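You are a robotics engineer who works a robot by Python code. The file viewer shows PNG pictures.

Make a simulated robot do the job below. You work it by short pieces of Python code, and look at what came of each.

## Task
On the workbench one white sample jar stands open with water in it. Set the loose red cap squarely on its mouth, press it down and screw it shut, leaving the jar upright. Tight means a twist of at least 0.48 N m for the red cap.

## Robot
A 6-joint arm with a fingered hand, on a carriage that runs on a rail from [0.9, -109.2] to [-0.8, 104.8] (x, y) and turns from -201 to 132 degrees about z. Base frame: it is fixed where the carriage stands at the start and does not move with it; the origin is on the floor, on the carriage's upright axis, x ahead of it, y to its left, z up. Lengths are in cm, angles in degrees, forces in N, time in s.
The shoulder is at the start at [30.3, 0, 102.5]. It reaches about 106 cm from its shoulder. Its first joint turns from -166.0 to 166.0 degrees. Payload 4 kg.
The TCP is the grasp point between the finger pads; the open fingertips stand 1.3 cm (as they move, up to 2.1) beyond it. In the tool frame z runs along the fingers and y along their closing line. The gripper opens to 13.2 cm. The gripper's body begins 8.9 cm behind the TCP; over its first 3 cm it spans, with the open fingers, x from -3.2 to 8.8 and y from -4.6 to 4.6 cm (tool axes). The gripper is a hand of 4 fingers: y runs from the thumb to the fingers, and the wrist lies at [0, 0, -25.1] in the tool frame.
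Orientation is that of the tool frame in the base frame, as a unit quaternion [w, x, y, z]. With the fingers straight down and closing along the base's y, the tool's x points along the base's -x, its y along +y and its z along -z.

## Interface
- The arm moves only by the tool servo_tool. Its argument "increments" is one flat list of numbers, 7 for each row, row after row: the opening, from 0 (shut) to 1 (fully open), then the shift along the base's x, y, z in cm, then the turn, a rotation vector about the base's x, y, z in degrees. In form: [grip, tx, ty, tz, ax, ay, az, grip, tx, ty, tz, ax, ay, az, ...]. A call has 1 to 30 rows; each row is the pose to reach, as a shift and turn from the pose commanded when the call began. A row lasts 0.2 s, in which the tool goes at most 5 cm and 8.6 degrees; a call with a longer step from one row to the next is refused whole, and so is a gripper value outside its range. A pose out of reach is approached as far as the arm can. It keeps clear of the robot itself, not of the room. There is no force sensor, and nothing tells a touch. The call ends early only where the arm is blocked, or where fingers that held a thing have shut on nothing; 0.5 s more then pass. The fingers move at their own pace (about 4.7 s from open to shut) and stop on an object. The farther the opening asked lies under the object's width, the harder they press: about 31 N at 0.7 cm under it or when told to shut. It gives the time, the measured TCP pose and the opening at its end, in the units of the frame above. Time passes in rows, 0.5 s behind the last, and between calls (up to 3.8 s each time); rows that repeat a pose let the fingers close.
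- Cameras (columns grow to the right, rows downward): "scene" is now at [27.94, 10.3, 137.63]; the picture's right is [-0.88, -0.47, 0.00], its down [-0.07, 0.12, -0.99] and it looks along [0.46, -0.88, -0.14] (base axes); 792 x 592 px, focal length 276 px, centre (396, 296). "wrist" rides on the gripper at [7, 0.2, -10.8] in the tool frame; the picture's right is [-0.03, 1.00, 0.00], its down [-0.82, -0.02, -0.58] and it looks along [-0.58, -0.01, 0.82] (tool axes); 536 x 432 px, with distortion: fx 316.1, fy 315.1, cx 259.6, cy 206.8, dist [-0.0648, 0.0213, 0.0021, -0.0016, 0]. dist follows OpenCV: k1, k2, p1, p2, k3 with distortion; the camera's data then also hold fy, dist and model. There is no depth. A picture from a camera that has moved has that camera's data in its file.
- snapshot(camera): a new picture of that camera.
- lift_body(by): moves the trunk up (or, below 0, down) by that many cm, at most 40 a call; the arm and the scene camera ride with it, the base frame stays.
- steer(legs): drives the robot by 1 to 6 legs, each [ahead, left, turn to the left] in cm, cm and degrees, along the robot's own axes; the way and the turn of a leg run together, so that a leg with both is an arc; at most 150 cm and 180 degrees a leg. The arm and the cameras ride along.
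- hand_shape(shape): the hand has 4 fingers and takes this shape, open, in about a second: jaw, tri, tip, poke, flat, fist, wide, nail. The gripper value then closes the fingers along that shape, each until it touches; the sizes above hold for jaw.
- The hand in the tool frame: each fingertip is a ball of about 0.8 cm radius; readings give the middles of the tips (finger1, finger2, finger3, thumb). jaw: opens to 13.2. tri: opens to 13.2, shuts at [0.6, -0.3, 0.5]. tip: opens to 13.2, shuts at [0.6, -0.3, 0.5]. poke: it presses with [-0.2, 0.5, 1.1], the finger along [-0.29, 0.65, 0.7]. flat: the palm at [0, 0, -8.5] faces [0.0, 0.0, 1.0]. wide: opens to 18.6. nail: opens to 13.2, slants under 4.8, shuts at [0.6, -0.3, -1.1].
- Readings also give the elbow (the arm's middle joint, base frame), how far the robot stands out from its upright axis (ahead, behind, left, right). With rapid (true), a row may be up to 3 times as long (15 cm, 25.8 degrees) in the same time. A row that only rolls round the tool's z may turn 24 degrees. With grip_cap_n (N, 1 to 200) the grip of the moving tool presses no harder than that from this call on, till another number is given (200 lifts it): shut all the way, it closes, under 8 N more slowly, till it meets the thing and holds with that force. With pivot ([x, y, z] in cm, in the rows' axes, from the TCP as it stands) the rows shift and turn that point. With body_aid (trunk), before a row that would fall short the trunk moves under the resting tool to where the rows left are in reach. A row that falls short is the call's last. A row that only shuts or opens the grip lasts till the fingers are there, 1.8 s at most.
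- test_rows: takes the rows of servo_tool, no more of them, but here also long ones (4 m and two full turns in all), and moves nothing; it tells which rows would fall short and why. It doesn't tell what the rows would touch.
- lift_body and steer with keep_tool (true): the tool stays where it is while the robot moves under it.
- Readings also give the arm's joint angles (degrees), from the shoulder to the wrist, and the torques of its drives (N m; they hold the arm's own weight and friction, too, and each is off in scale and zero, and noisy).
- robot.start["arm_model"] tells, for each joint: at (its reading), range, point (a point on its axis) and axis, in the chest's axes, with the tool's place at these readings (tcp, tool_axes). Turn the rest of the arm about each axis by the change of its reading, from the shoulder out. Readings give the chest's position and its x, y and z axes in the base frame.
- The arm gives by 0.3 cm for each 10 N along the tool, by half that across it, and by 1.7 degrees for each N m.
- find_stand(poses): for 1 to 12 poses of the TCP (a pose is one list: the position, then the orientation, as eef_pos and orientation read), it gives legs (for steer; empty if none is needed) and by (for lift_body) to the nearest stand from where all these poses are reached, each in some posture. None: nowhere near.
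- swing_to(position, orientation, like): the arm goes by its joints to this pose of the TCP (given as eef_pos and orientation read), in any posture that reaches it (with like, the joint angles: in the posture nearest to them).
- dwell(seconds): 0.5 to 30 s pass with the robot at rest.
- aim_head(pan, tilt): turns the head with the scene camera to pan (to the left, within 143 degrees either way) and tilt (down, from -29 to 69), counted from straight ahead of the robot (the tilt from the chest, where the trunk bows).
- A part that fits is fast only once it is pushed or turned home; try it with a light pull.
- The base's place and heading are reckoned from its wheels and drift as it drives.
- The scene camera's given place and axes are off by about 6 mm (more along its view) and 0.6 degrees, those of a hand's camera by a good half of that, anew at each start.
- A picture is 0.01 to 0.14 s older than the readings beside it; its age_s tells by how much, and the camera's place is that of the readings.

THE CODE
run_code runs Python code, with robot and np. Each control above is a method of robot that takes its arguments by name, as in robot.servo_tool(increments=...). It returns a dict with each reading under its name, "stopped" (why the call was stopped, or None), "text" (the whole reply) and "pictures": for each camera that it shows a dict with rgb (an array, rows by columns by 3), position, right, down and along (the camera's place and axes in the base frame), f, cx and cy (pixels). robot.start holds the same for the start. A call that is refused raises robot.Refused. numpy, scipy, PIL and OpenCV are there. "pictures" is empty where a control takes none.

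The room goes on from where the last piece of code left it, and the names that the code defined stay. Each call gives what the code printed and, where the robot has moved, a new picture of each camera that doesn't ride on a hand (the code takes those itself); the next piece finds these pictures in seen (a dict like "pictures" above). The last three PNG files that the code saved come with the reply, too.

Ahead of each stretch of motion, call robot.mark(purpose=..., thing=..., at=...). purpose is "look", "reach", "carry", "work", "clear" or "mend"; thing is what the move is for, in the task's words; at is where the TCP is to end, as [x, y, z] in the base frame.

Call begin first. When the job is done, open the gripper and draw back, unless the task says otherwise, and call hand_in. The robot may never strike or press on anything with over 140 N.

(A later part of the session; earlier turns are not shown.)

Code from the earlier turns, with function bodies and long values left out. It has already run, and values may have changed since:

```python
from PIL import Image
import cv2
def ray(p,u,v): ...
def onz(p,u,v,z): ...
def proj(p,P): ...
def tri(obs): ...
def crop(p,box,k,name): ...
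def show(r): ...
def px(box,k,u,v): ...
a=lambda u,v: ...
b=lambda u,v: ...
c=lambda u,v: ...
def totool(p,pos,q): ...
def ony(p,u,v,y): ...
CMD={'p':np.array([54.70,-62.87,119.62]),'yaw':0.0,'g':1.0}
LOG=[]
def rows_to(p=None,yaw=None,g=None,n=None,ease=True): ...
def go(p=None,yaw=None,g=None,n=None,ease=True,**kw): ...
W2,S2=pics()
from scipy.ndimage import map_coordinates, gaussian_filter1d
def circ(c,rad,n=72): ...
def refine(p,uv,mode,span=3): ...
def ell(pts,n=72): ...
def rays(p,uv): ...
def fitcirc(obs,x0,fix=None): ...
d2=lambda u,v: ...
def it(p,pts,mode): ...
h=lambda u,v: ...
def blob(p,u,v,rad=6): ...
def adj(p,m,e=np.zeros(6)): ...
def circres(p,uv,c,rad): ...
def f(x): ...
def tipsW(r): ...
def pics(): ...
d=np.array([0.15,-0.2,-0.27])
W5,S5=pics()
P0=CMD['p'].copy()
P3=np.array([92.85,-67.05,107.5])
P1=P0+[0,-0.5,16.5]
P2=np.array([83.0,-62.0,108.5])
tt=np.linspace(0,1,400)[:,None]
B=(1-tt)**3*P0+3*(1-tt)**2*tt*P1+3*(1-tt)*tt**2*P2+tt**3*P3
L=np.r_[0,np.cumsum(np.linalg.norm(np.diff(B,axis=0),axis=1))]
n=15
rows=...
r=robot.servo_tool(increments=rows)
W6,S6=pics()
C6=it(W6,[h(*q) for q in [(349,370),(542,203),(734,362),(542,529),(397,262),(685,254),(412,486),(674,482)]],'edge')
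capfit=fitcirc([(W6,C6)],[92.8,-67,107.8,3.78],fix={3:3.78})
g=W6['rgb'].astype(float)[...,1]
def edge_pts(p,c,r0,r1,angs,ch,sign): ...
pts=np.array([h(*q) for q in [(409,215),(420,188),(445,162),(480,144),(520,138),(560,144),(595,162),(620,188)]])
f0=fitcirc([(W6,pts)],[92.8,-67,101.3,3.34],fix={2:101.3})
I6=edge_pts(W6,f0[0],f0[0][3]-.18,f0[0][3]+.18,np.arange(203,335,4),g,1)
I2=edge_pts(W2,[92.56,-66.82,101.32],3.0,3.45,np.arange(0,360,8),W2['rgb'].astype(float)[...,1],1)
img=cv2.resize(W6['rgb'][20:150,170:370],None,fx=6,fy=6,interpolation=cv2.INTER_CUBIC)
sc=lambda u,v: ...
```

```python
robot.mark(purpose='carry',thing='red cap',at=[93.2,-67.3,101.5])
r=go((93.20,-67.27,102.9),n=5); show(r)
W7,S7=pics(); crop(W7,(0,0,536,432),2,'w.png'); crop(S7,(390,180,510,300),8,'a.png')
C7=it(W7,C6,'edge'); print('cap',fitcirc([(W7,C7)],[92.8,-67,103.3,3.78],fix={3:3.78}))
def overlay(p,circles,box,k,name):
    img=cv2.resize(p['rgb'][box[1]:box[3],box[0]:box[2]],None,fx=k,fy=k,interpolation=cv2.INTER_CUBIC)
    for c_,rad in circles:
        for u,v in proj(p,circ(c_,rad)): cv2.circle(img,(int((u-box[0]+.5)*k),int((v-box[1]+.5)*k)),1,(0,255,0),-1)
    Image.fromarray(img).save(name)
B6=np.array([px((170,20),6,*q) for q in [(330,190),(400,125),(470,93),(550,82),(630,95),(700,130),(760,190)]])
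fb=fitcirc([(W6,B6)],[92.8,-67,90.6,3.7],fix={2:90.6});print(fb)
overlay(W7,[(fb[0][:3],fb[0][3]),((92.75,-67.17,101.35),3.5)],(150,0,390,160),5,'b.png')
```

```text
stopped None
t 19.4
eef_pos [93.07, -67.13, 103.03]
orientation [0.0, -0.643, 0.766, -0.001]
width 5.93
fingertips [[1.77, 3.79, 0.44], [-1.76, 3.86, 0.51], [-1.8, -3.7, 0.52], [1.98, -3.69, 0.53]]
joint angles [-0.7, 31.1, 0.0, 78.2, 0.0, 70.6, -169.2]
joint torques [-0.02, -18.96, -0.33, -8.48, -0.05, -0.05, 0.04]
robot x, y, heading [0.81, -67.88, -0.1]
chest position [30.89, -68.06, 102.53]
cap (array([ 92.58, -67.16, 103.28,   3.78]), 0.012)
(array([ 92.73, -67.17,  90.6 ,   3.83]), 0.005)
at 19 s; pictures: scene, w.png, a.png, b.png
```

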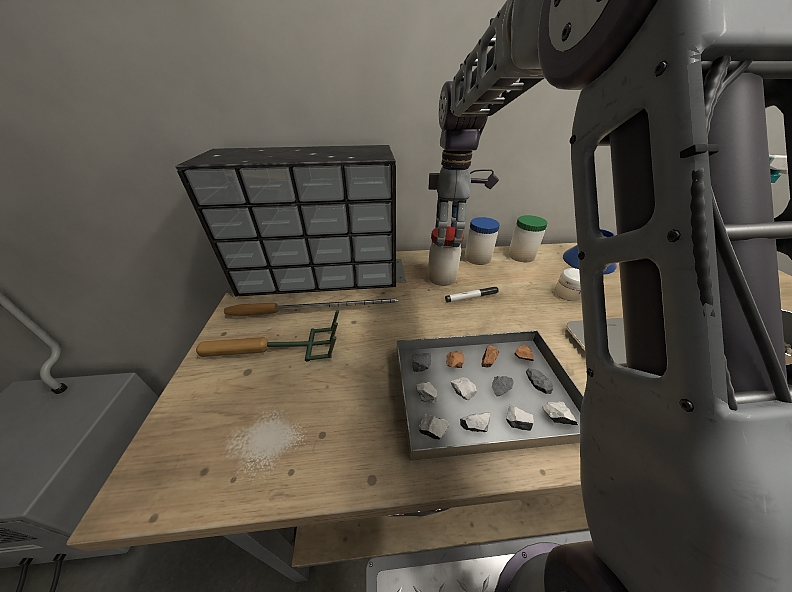

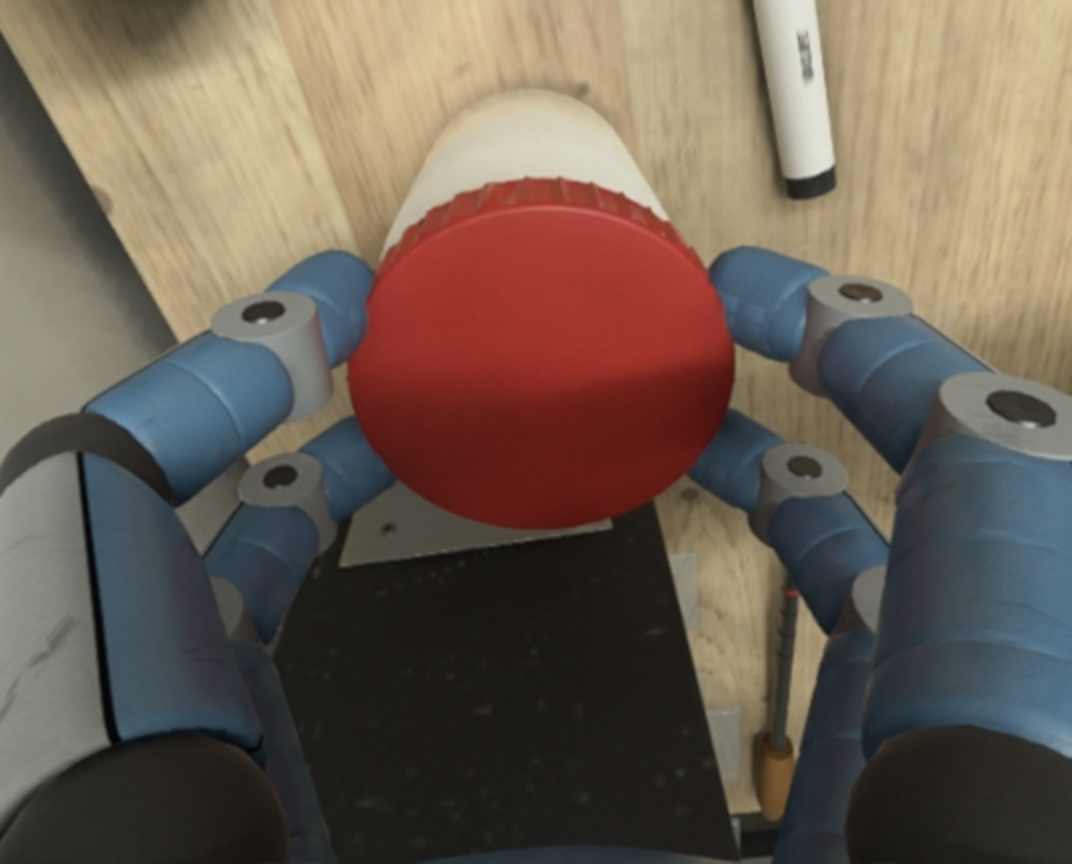

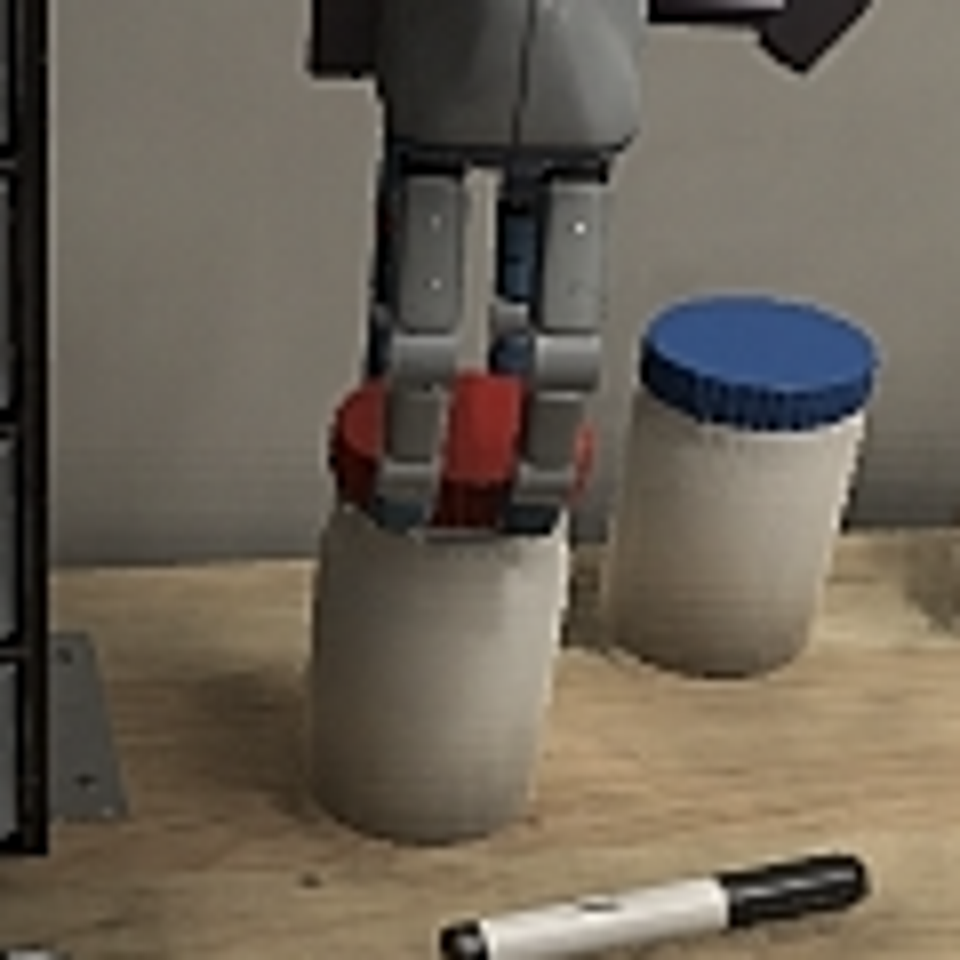

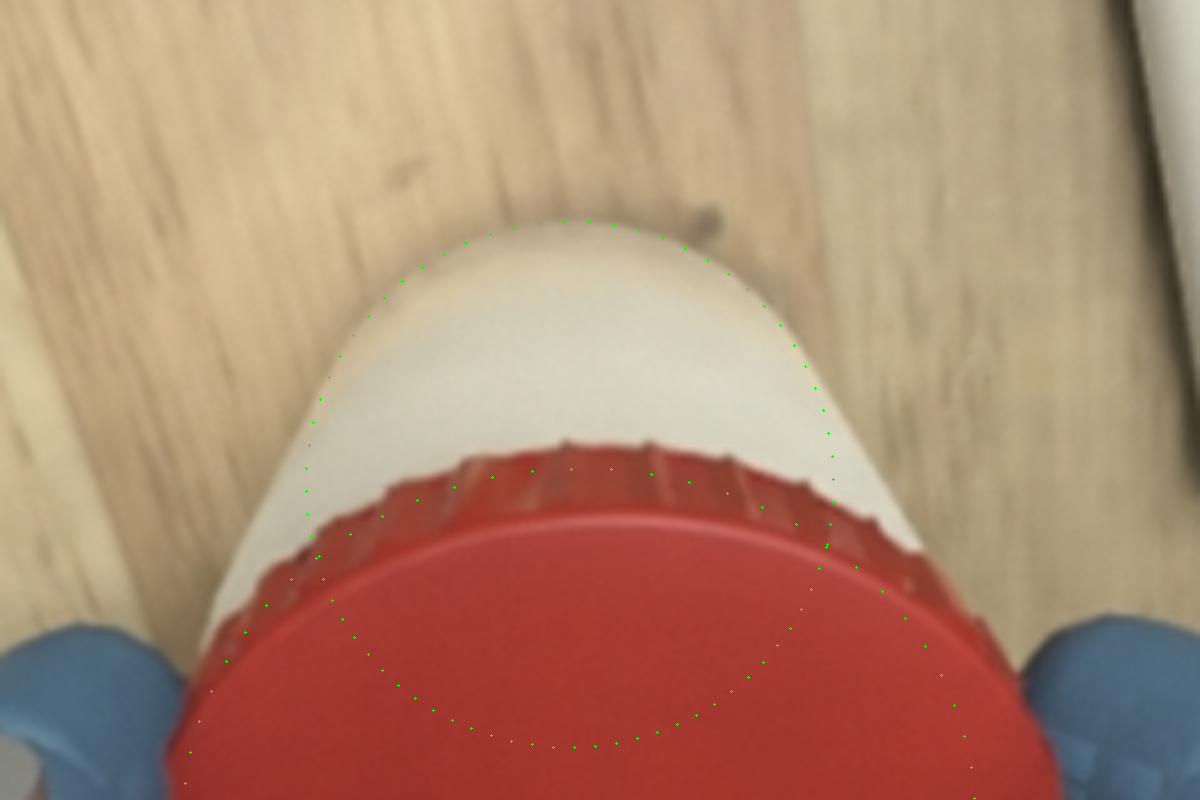

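```python
robot.mark(purpose='carry',thing='red cap',at=[93.32,-67.27,101.5])
rows=[0.3,.12,0,-.15,0,0,0, 0.3,.12,0,-.45,0,0,0, 0.3,.12,0,-.8,0,0,0, 0.3,.12,0,-1.1,0,0,0, 0.3,.12,0,-1.4,0,0,0]
r=robot.servo_tool(increments=rows); CMD.update(p=CMD['p']+[.12,0,-1.4]); LOG.append((dict(CMD),r)); show(r)
WS=[]
def look():
    w_,s_=pics(); WS.append((w_,s_)); crop(w_,(0,0,536,432),2,'w.png'); crop(s_,(380,150,530,300),7,'a.png')
    C=it(w_,C6,'edge'); cf=fitcirc([(w_,C)],[92.8,-67,102,3.78],fix={3:3.78}); print('cap',cf,'below cam',(w_['position'][2]-cf[0][2]).round(2),'cmd',CMD)
    return w_,s_
W8,S8=look()
```

```text
stopped None
t 20.9
eef_pos [93.16, -67.08, 101.54]
orientation [0.0, -0.643, 0.766, -0.001]
width 5.97
fingertips [[1.77, 3.79, 0.44], [-1.76, 3.86, 0.51], [-1.8, -3.7, 0.52], [1.81, -3.68, 0.47]]
joint angles [-0.7, 31.9, 0.0, 79.0, 0.0, 69.0, -169.2]
joint torques [0.12, -19.43, -0.42, -8.46, -0.08, -0.12, 0.03]
robot x, y, heading [0.81, -67.88, -0.1]
chest position [30.89, -68.06, 102.53]
cap (array([ 92.83, -67.2 , 101.93,   3.78]), 0.011) below cam 10.37 cmd {'p': array([ 93.32, -67.27, 101.5 ]), 'yaw': 80, 'g': 0.3}
at 21 s; pictures: scene, w.png, a.png
```

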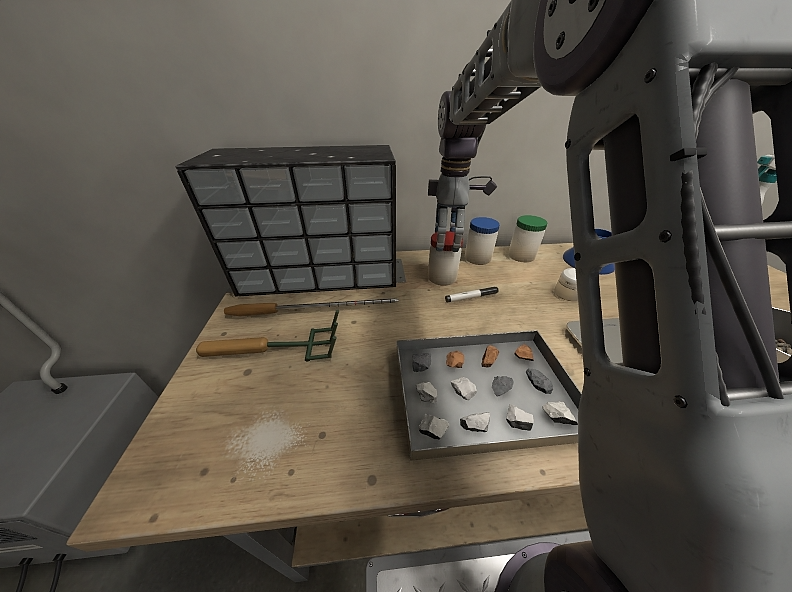

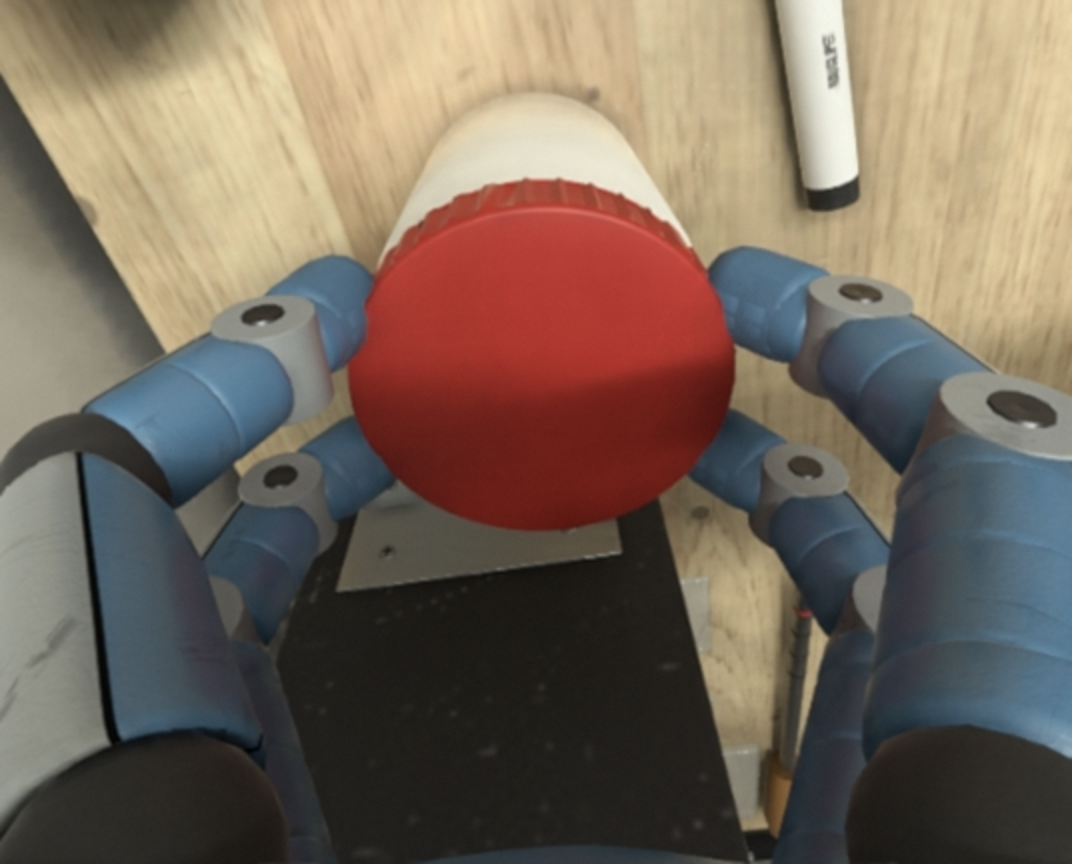

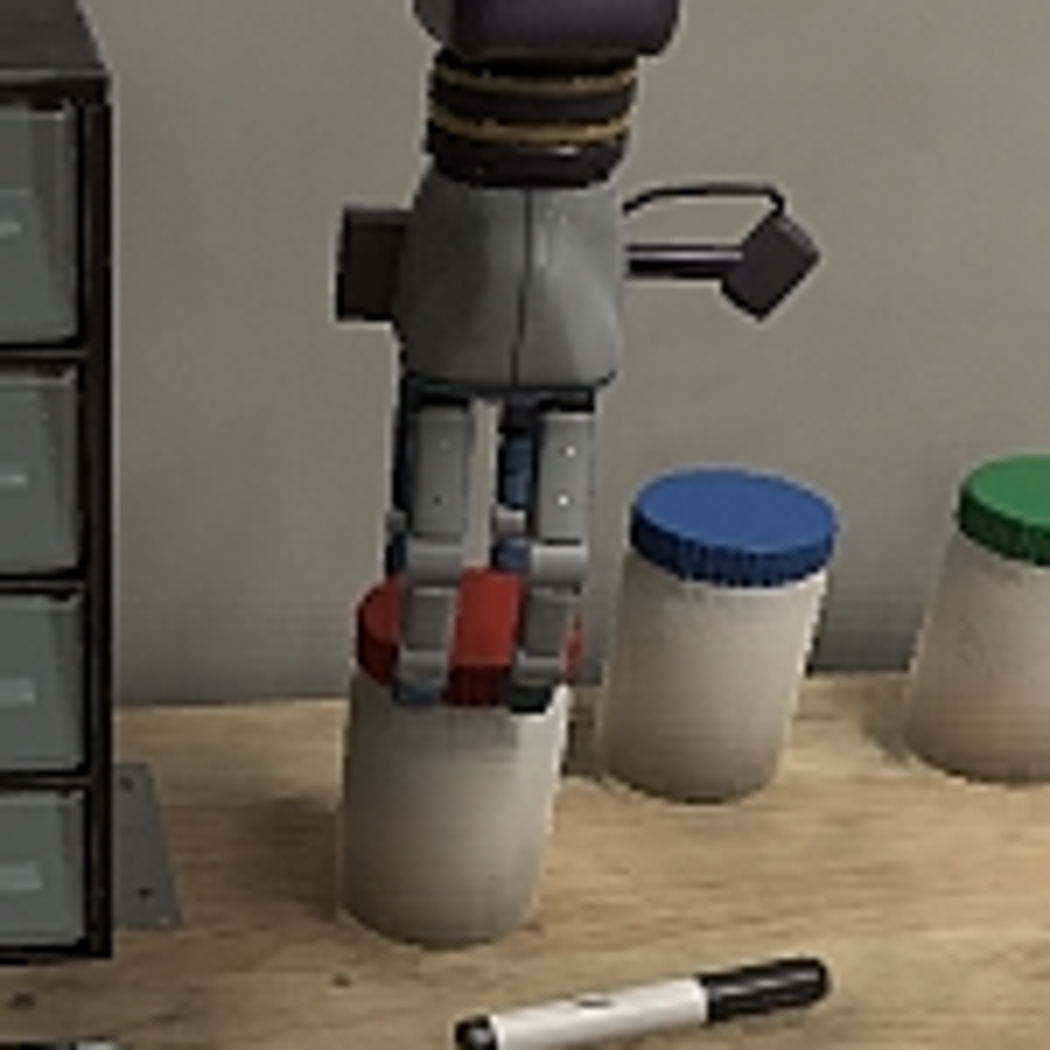

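```python
robot.mark(purpose='work',thing='red cap',at=[93.32,-67.27,101.0])
r=go((93.32,-67.27,101.0),n=3,ease=False); show(r)
def force(r): 
    t=r['joint torques']; print('press ~',round((t[1]+19.4)/.623,1),round((t[3]+8.43)/.39,1),'N; twist',t[6],t[0])
force(r); W9,S9=look()
```

```text
stopped None
t 22.0
eef_pos [93.23, -67.15, 101.41]
orientation [0.001, -0.643, 0.766, 0.0]
width 5.97
fingertips [[1.77, 3.79, 0.44], [-1.76, 3.86, 0.51], [-1.8, -3.7, 0.52], [1.81, -3.68, 0.47]]
joint angles [-0.6, 32.1, 0.0, 79.1, 0.1, 68.8, -169.4]
joint torques [0.53, -16.08, -0.46, -6.39, -0.28, 0.04, 0.01]
robot x, y, heading [0.81, -67.88, -0.1]
chest position [30.87, -68.05, 102.53]
press ~ 5.3 5.2 N; twist 0.01 0.53
cap (array([ 92.96, -67.13, 101.81,   3.78]), 0.011) below cam 10.32 cmd {'p': array([ 93.32, -67.27, 101.  ]), 'yaw': 80, 'g': 0.3}
at 22 s; pictures: scene, w.png, a.png
```

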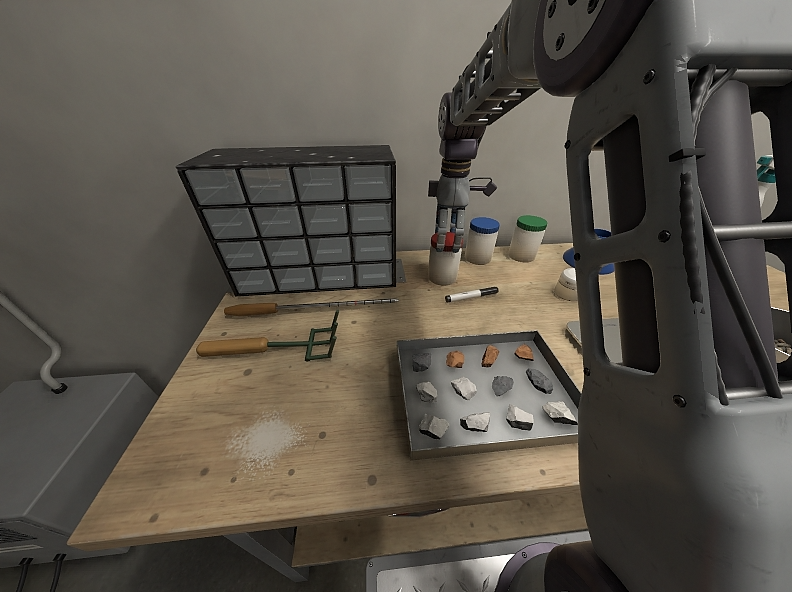

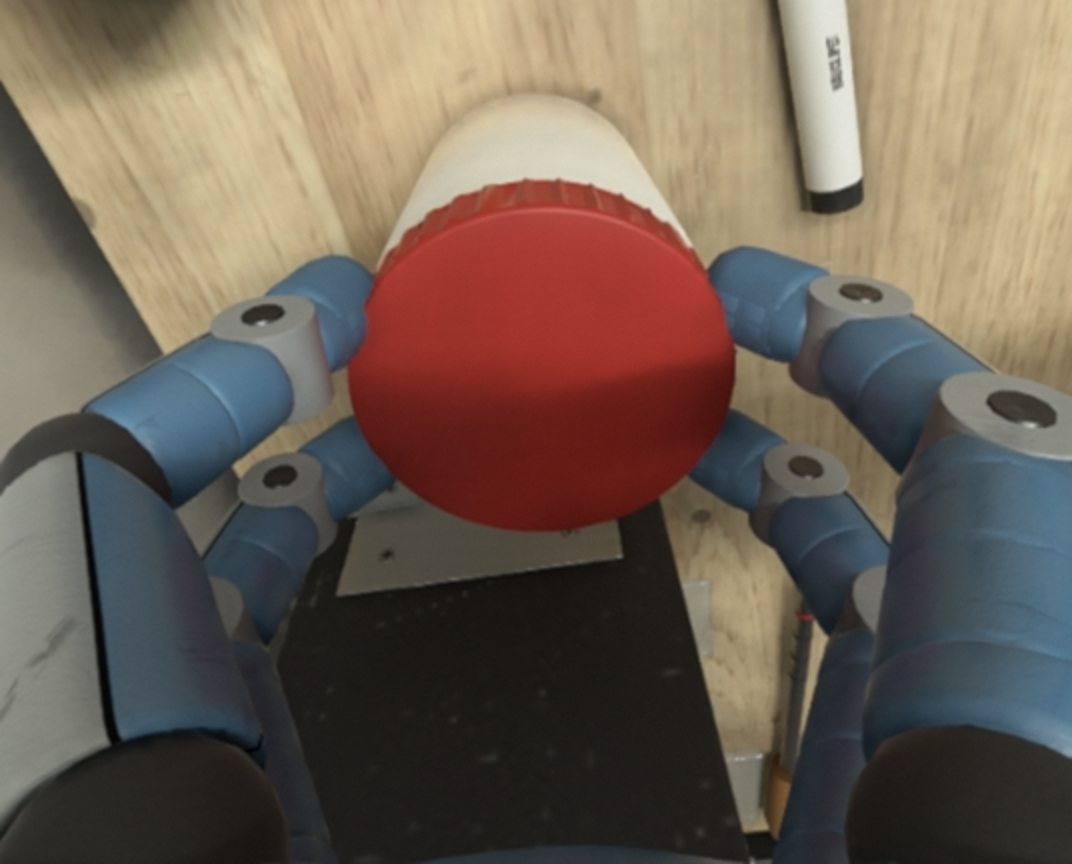

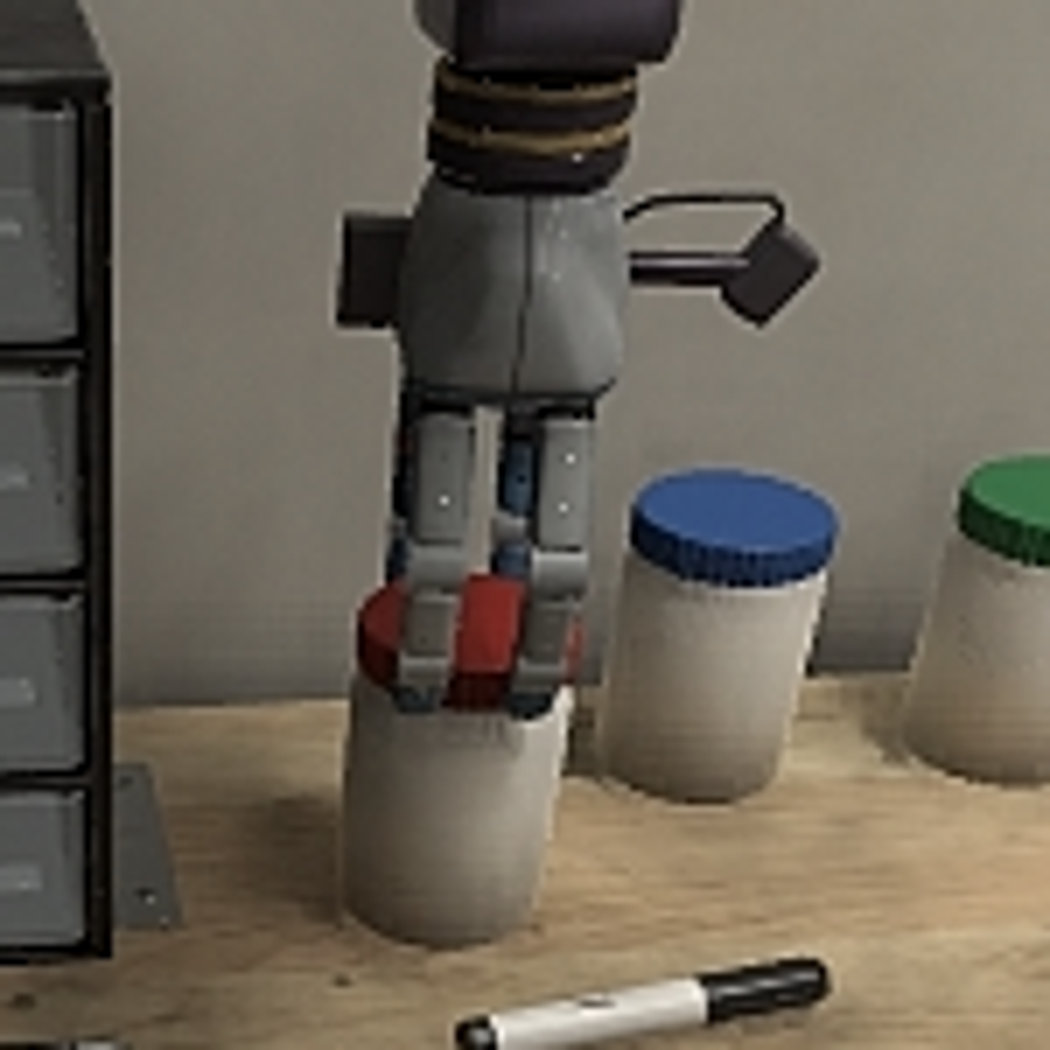

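```python
robot.mark(purpose='work',thing='red cap',at=[93.32,-67.27,100.5])
rows=[0.3,0,0,-.2,0,0,0, 0.3,0,0,-.4,0,0,-1]
for an in (5,13,24,36,48,60,72,84,94,100): rows+=[0.3,0,0,-.4-.1*an/100,0,0,-an]
r=robot.servo_tool(increments=rows); CMD.update(p=CMD['p']+[0,0,-.5],yaw=-20); LOG.append((dict(CMD),r)); show(r)
force(r); W10,S10=look()
```

```text
stopped None
t 24.9
eef_pos [93.24, -67.12, 101.1]
orientation [0.002, 0.169, 0.986, -0.001]
width 5.96
fingertips [[1.77, 3.79, 0.44], [-1.76, 3.86, 0.51], [-1.8, -3.7, 0.52], [1.81, -3.68, 0.47]]
joint angles [-0.6, 32.0, 0.0, 79.4, -0.1, 68.3, -69.7]
joint torques [-0.01, -11.58, -0.36, -4.29, 0.09, -0.4, 0.07]
robot x, y, heading [0.81, -67.88, -0.1]
chest position [30.85, -68.06, 102.54]
press ~ 12.6 10.6 N; twist 0.07 -0.01
cap (array([ 93.45, -66.76, 101.67,   3.78]), 0.007) below cam 10.27 cmd {'p': array([ 93.32, -67.27, 100.5 ]), 'yaw': -20, 'g': 0.3}
at 25 s; pictures: scene, w.png, a.png
```

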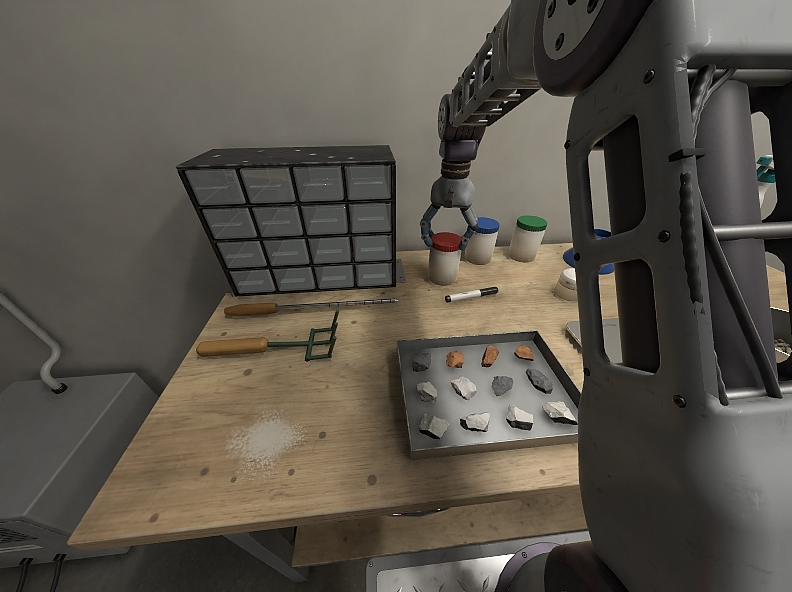

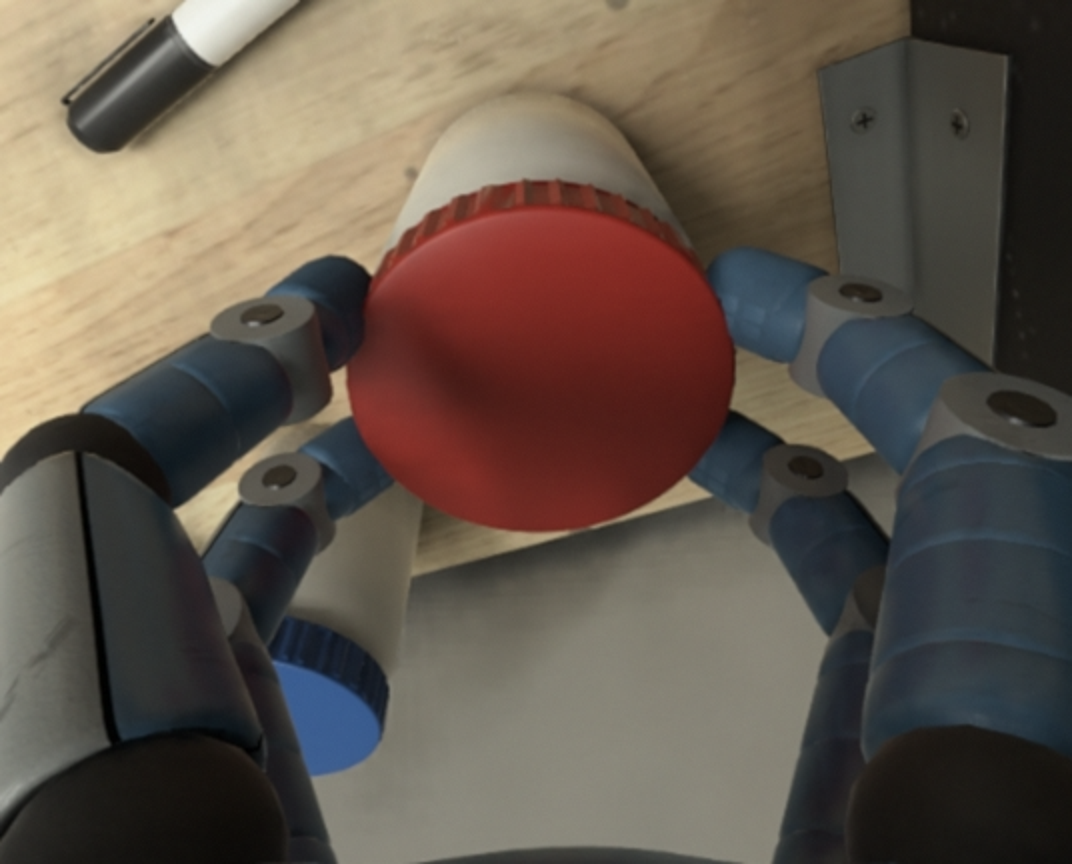

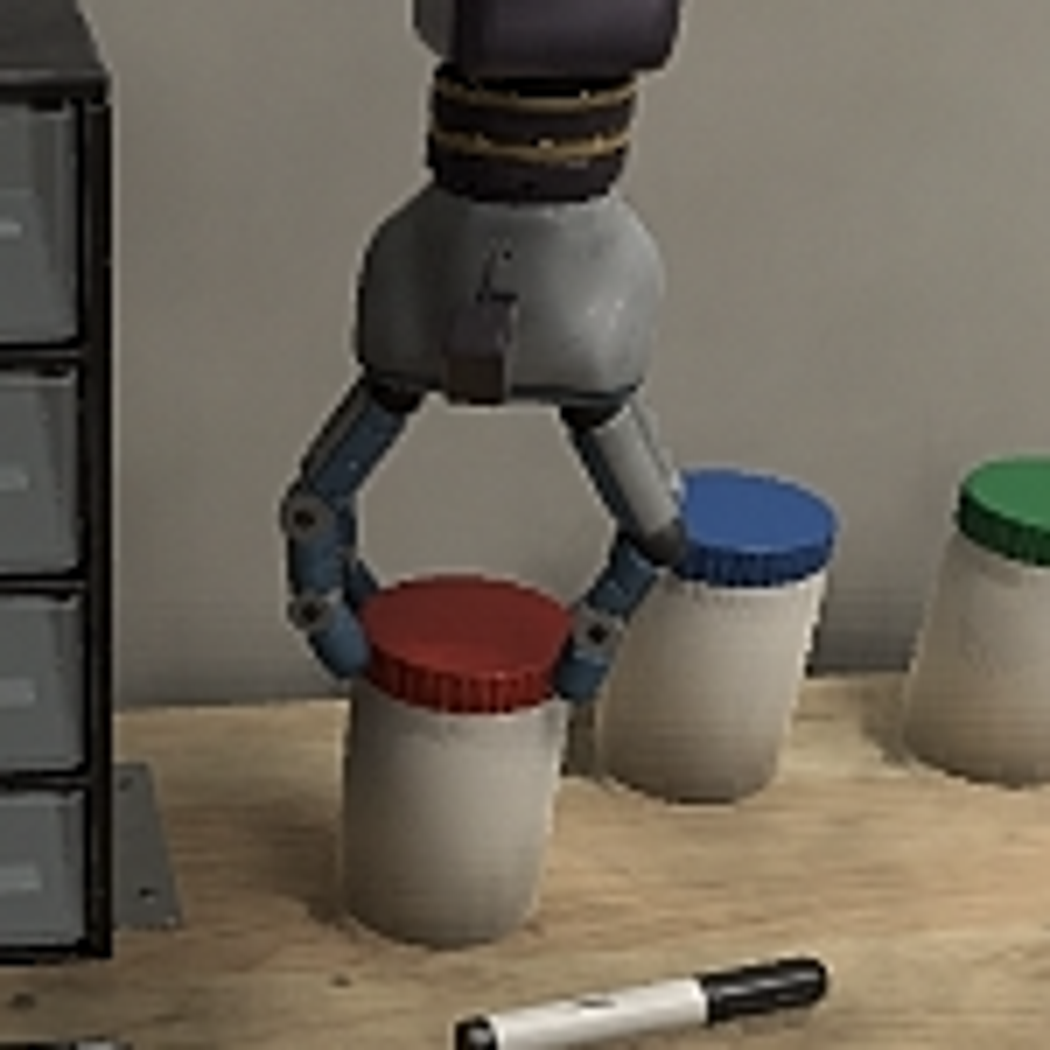

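```python
cb=onz(W10,*h(910,38),90.3); print('cabinet side',cb, 'gap',cb[1]+66.76); assert cb[1]+66.76>11.8
robot.mark(purpose='work',thing='red cap',at=[93.32,-67.27,100.1])
def twist(angs,dz):
    rows=[]
    for an in angs: rows+=[CMD['g'],0,0,dz*an/angs[-1],0,0,-an]
    r=robot.servo_tool(increments=[float(x) for x in rows]); CMD.update(p=CMD['p']+[0,0,dz],yaw=CMD['yaw']-angs[-1]); LOG.append((dict(CMD),r)); show(r); force(r); return r
r=twist((4,12,24,37,50,63,76,89,102,114,124,130),-.4)
W11,S11=look()
```

```text
cabinet side [ 92.32720254 -54.07363283  90.3       ] gap 12.686367174610766
stopped None
t 27.8
eef_pos [93.18, -67.31, 101.09]
orientation [0.001, 0.965, 0.261, 0.003]
width 5.94
fingertips [[1.77, 3.79, 0.44], [-1.76, 3.86, 0.51], [-1.83, -3.7, 0.37], [1.91, -3.75, 0.39]]
joint angles [-0.6, 32.0, 0.0, 79.7, 0.0, 67.9, 60.5]
joint torques [-0.03, -9.86, -0.35, -2.93, -0.04, -0.45, 0.08]
robot x, y, heading [0.81, -67.88, -0.1]
chest position [30.81, -68.08, 102.52]
press ~ 15.3 14.1 N; twist 0.08 -0.03
cap (array([ 93.66, -67.56, 101.44,   3.78]), 0.011) below cam 10.36 cmd {'p': array([ 93.32, -67.27, 100.1 ]), 'yaw': -150, 'g': 0.3}
at 28 s; pictures: scene, w.png, a.png
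```

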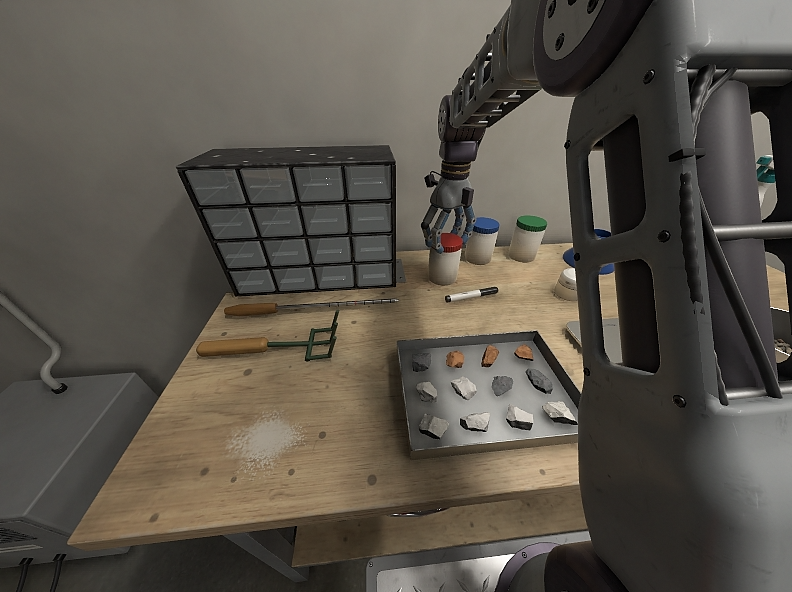

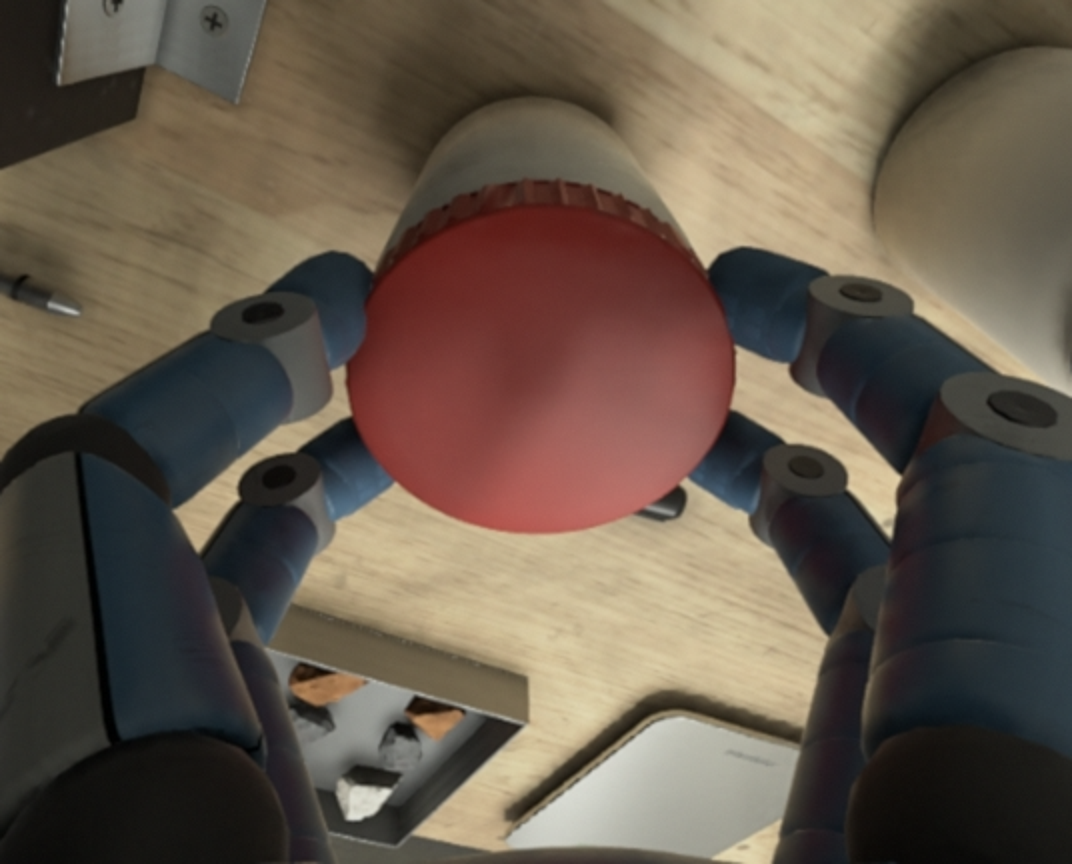

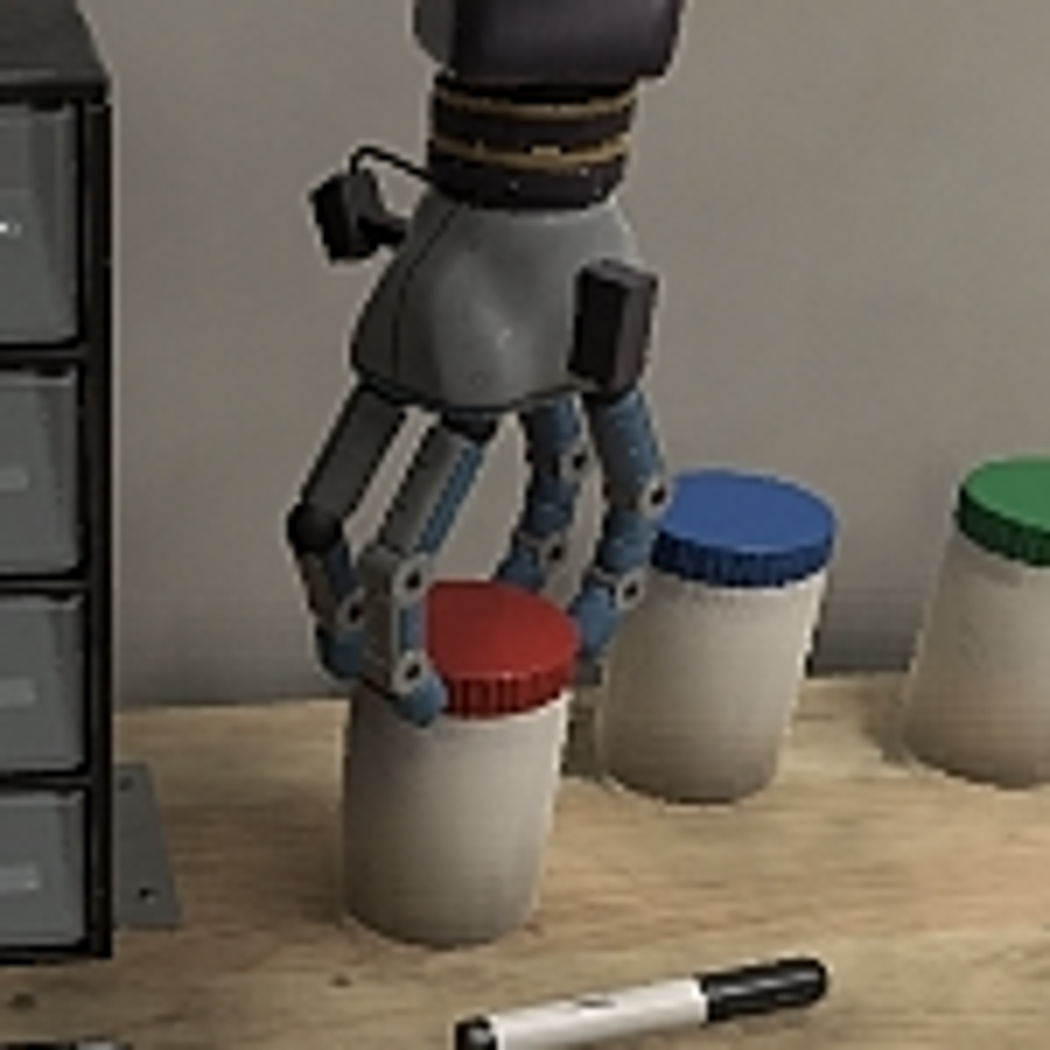

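```python
robot.mark(purpose='work',thing='red cap',at=[93.32,-67.27,99.5])
r=twist((4,12,22,32,40,45),-.6)
W12,S12=look()
```

```text
stopped None
t 29.3
eef_pos [93.24, -67.35, 100.9]
orientation [0.001, 0.992, -0.125, 0.003]
width 5.95
fingertips [[1.76, 3.8, 0.35], [-1.8, 3.84, 0.3], [-1.83, -3.7, 0.37], [1.91, -3.75, 0.39]]
joint angles [-0.6, 32.2, 0.0, 79.5, -0.1, 67.9, 105.1]
joint torques [0.36, -4.73, -0.28, 1.16, 0.2, 0.01, 0.25]
robot x, y, heading [0.81, -67.88, -0.1]
chest position [30.8, -68.09, 102.53]
press ~ 23.5 24.6 N; twist 0.25 0.36
cap (array([ 93.4 , -67.67, 101.46,   3.78]), 0.008) below cam 10.31 cmd {'p': array([ 93.32, -67.27,  99.5 ]), 'yaw': -195, 'g': 0.3}
at 29 s; pictures: scene, w.png, a.png
```

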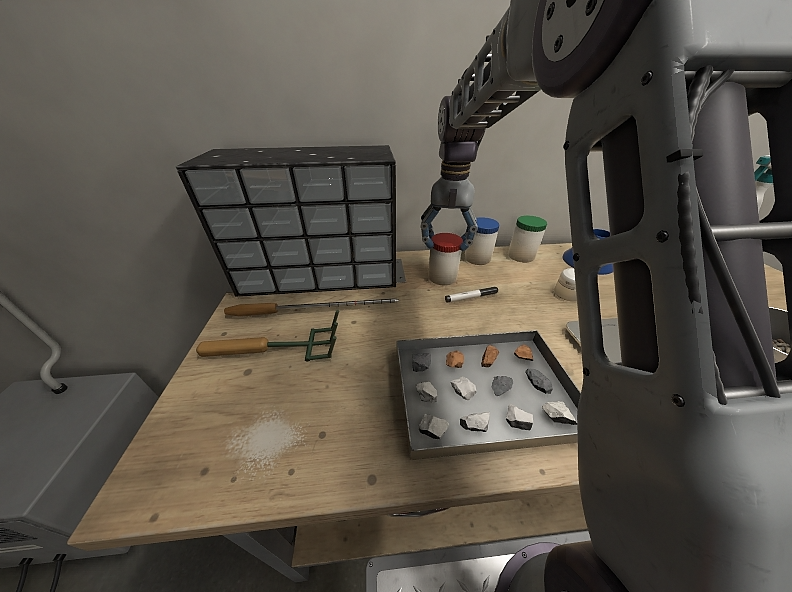

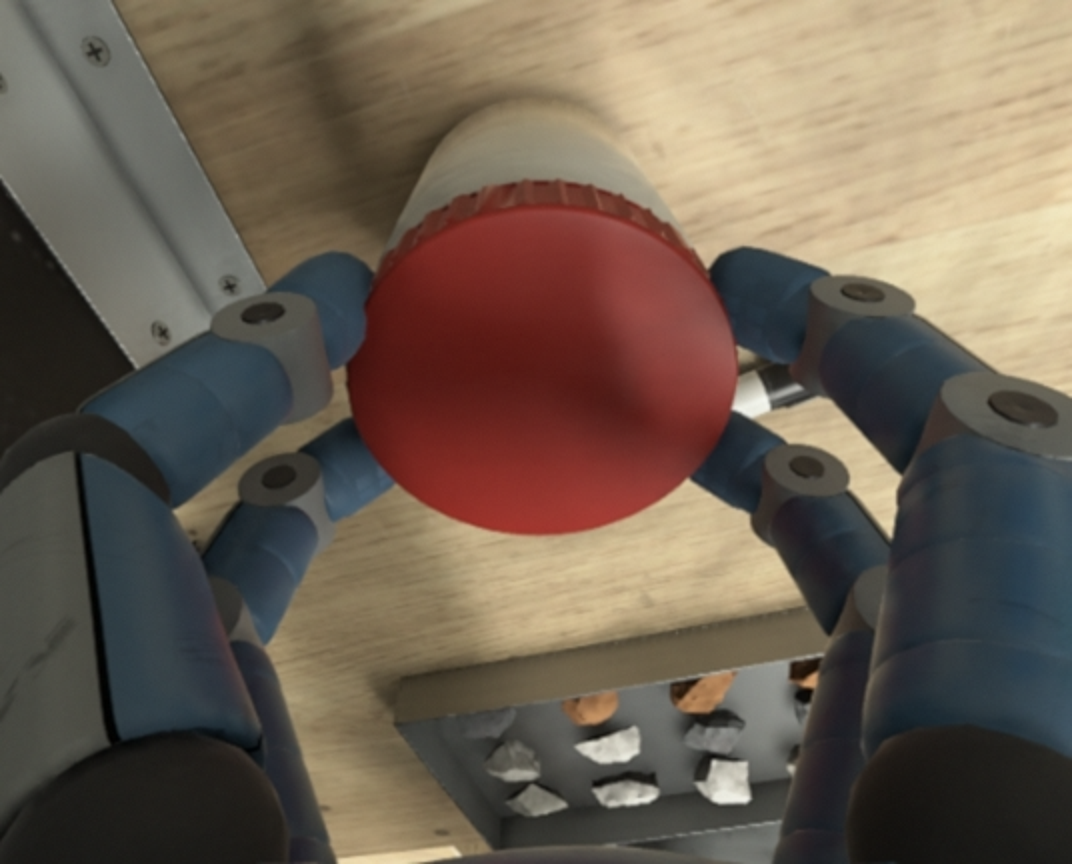

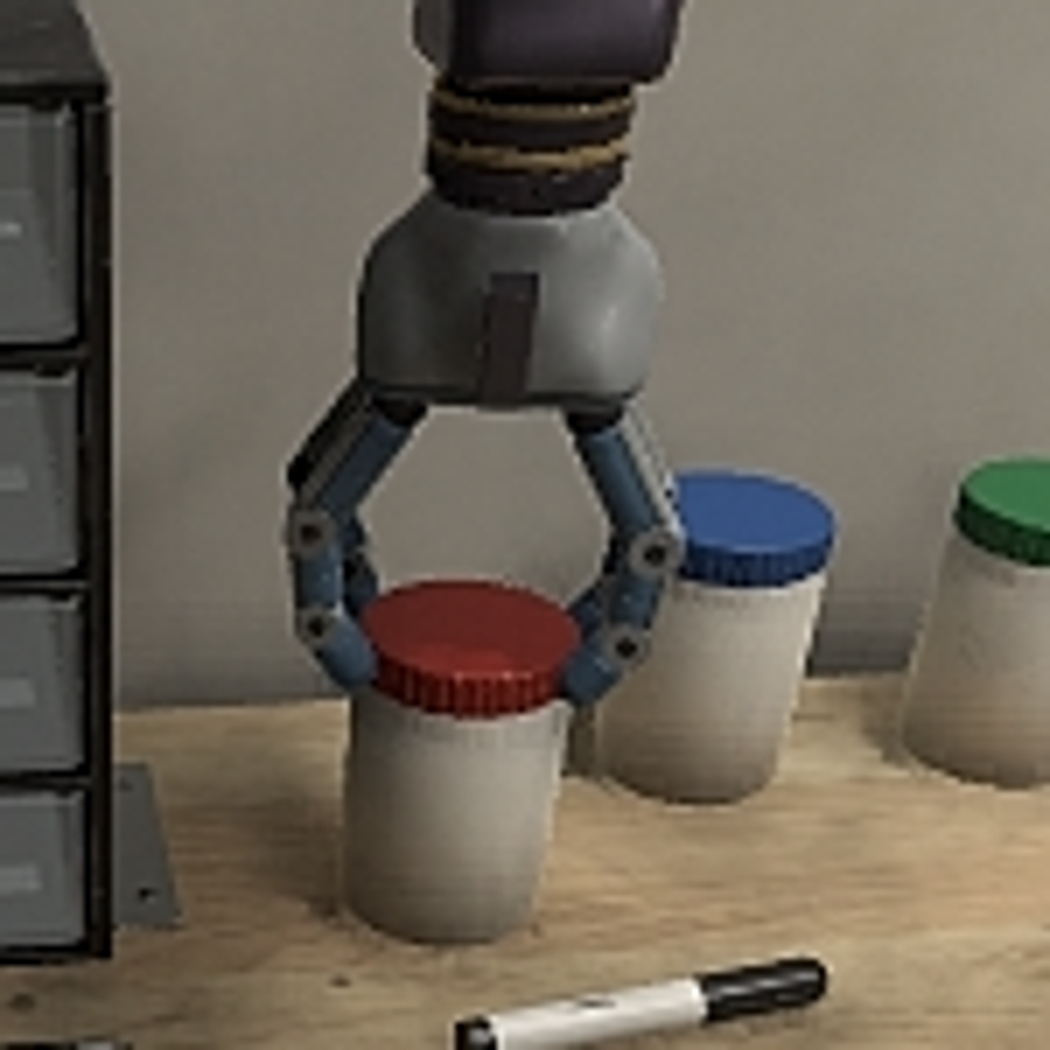

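```python
robot.mark(purpose='work',thing='red cap',at=[93.32,-67.27,99.0])
def tighten(angs,dz):
    rows=[]
    for i,an in enumerate(angs): rows+=[CMD['g'],0,0,dz*min(1,(i+1)/2),0,0,-an]
    r=robot.servo_tool(increments=[float(x) for x in rows]); CMD.update(p=CMD['p']+[0,0,dz],yaw=CMD['yaw']-angs[-1]); LOG.append((dict(CMD),r)); show(r); force(r); return r
r=tighten((1,4,8,12),-.5)
W13,S13=look()
```

```text
stopped None
t 30.4
eef_pos [93.29, -67.19, 100.85]
orientation [0.0, 0.975, -0.223, 0.006]
width 5.94
fingertips [[1.76, 3.8, 0.35], [-1.8, 3.84, 0.3], [-1.83, -3.7, 0.37], [1.91, -3.75, 0.39]]
joint angles [-0.6, 32.1, 0.0, 79.8, -0.1, 67.4, 116.7]
joint torques [-0.34, -0.18, -0.43, 5.22, 0.4, -0.04, 0.36]
robot x, y, heading [0.81, -67.88, -0.1]
chest position [30.77, -68.08, 102.54]
press ~ 30.9 35.0 N; twist 0.36 -0.34
cap (array([ 93.4 , -67.74, 101.42,   3.78]), 0.013) below cam 10.32 cmd {'p': array([ 93.32, -67.27,  99.  ]), 'yaw': -207, 'g': 0.3}
at 30 s; pictures: scene, w.png, a.png
```

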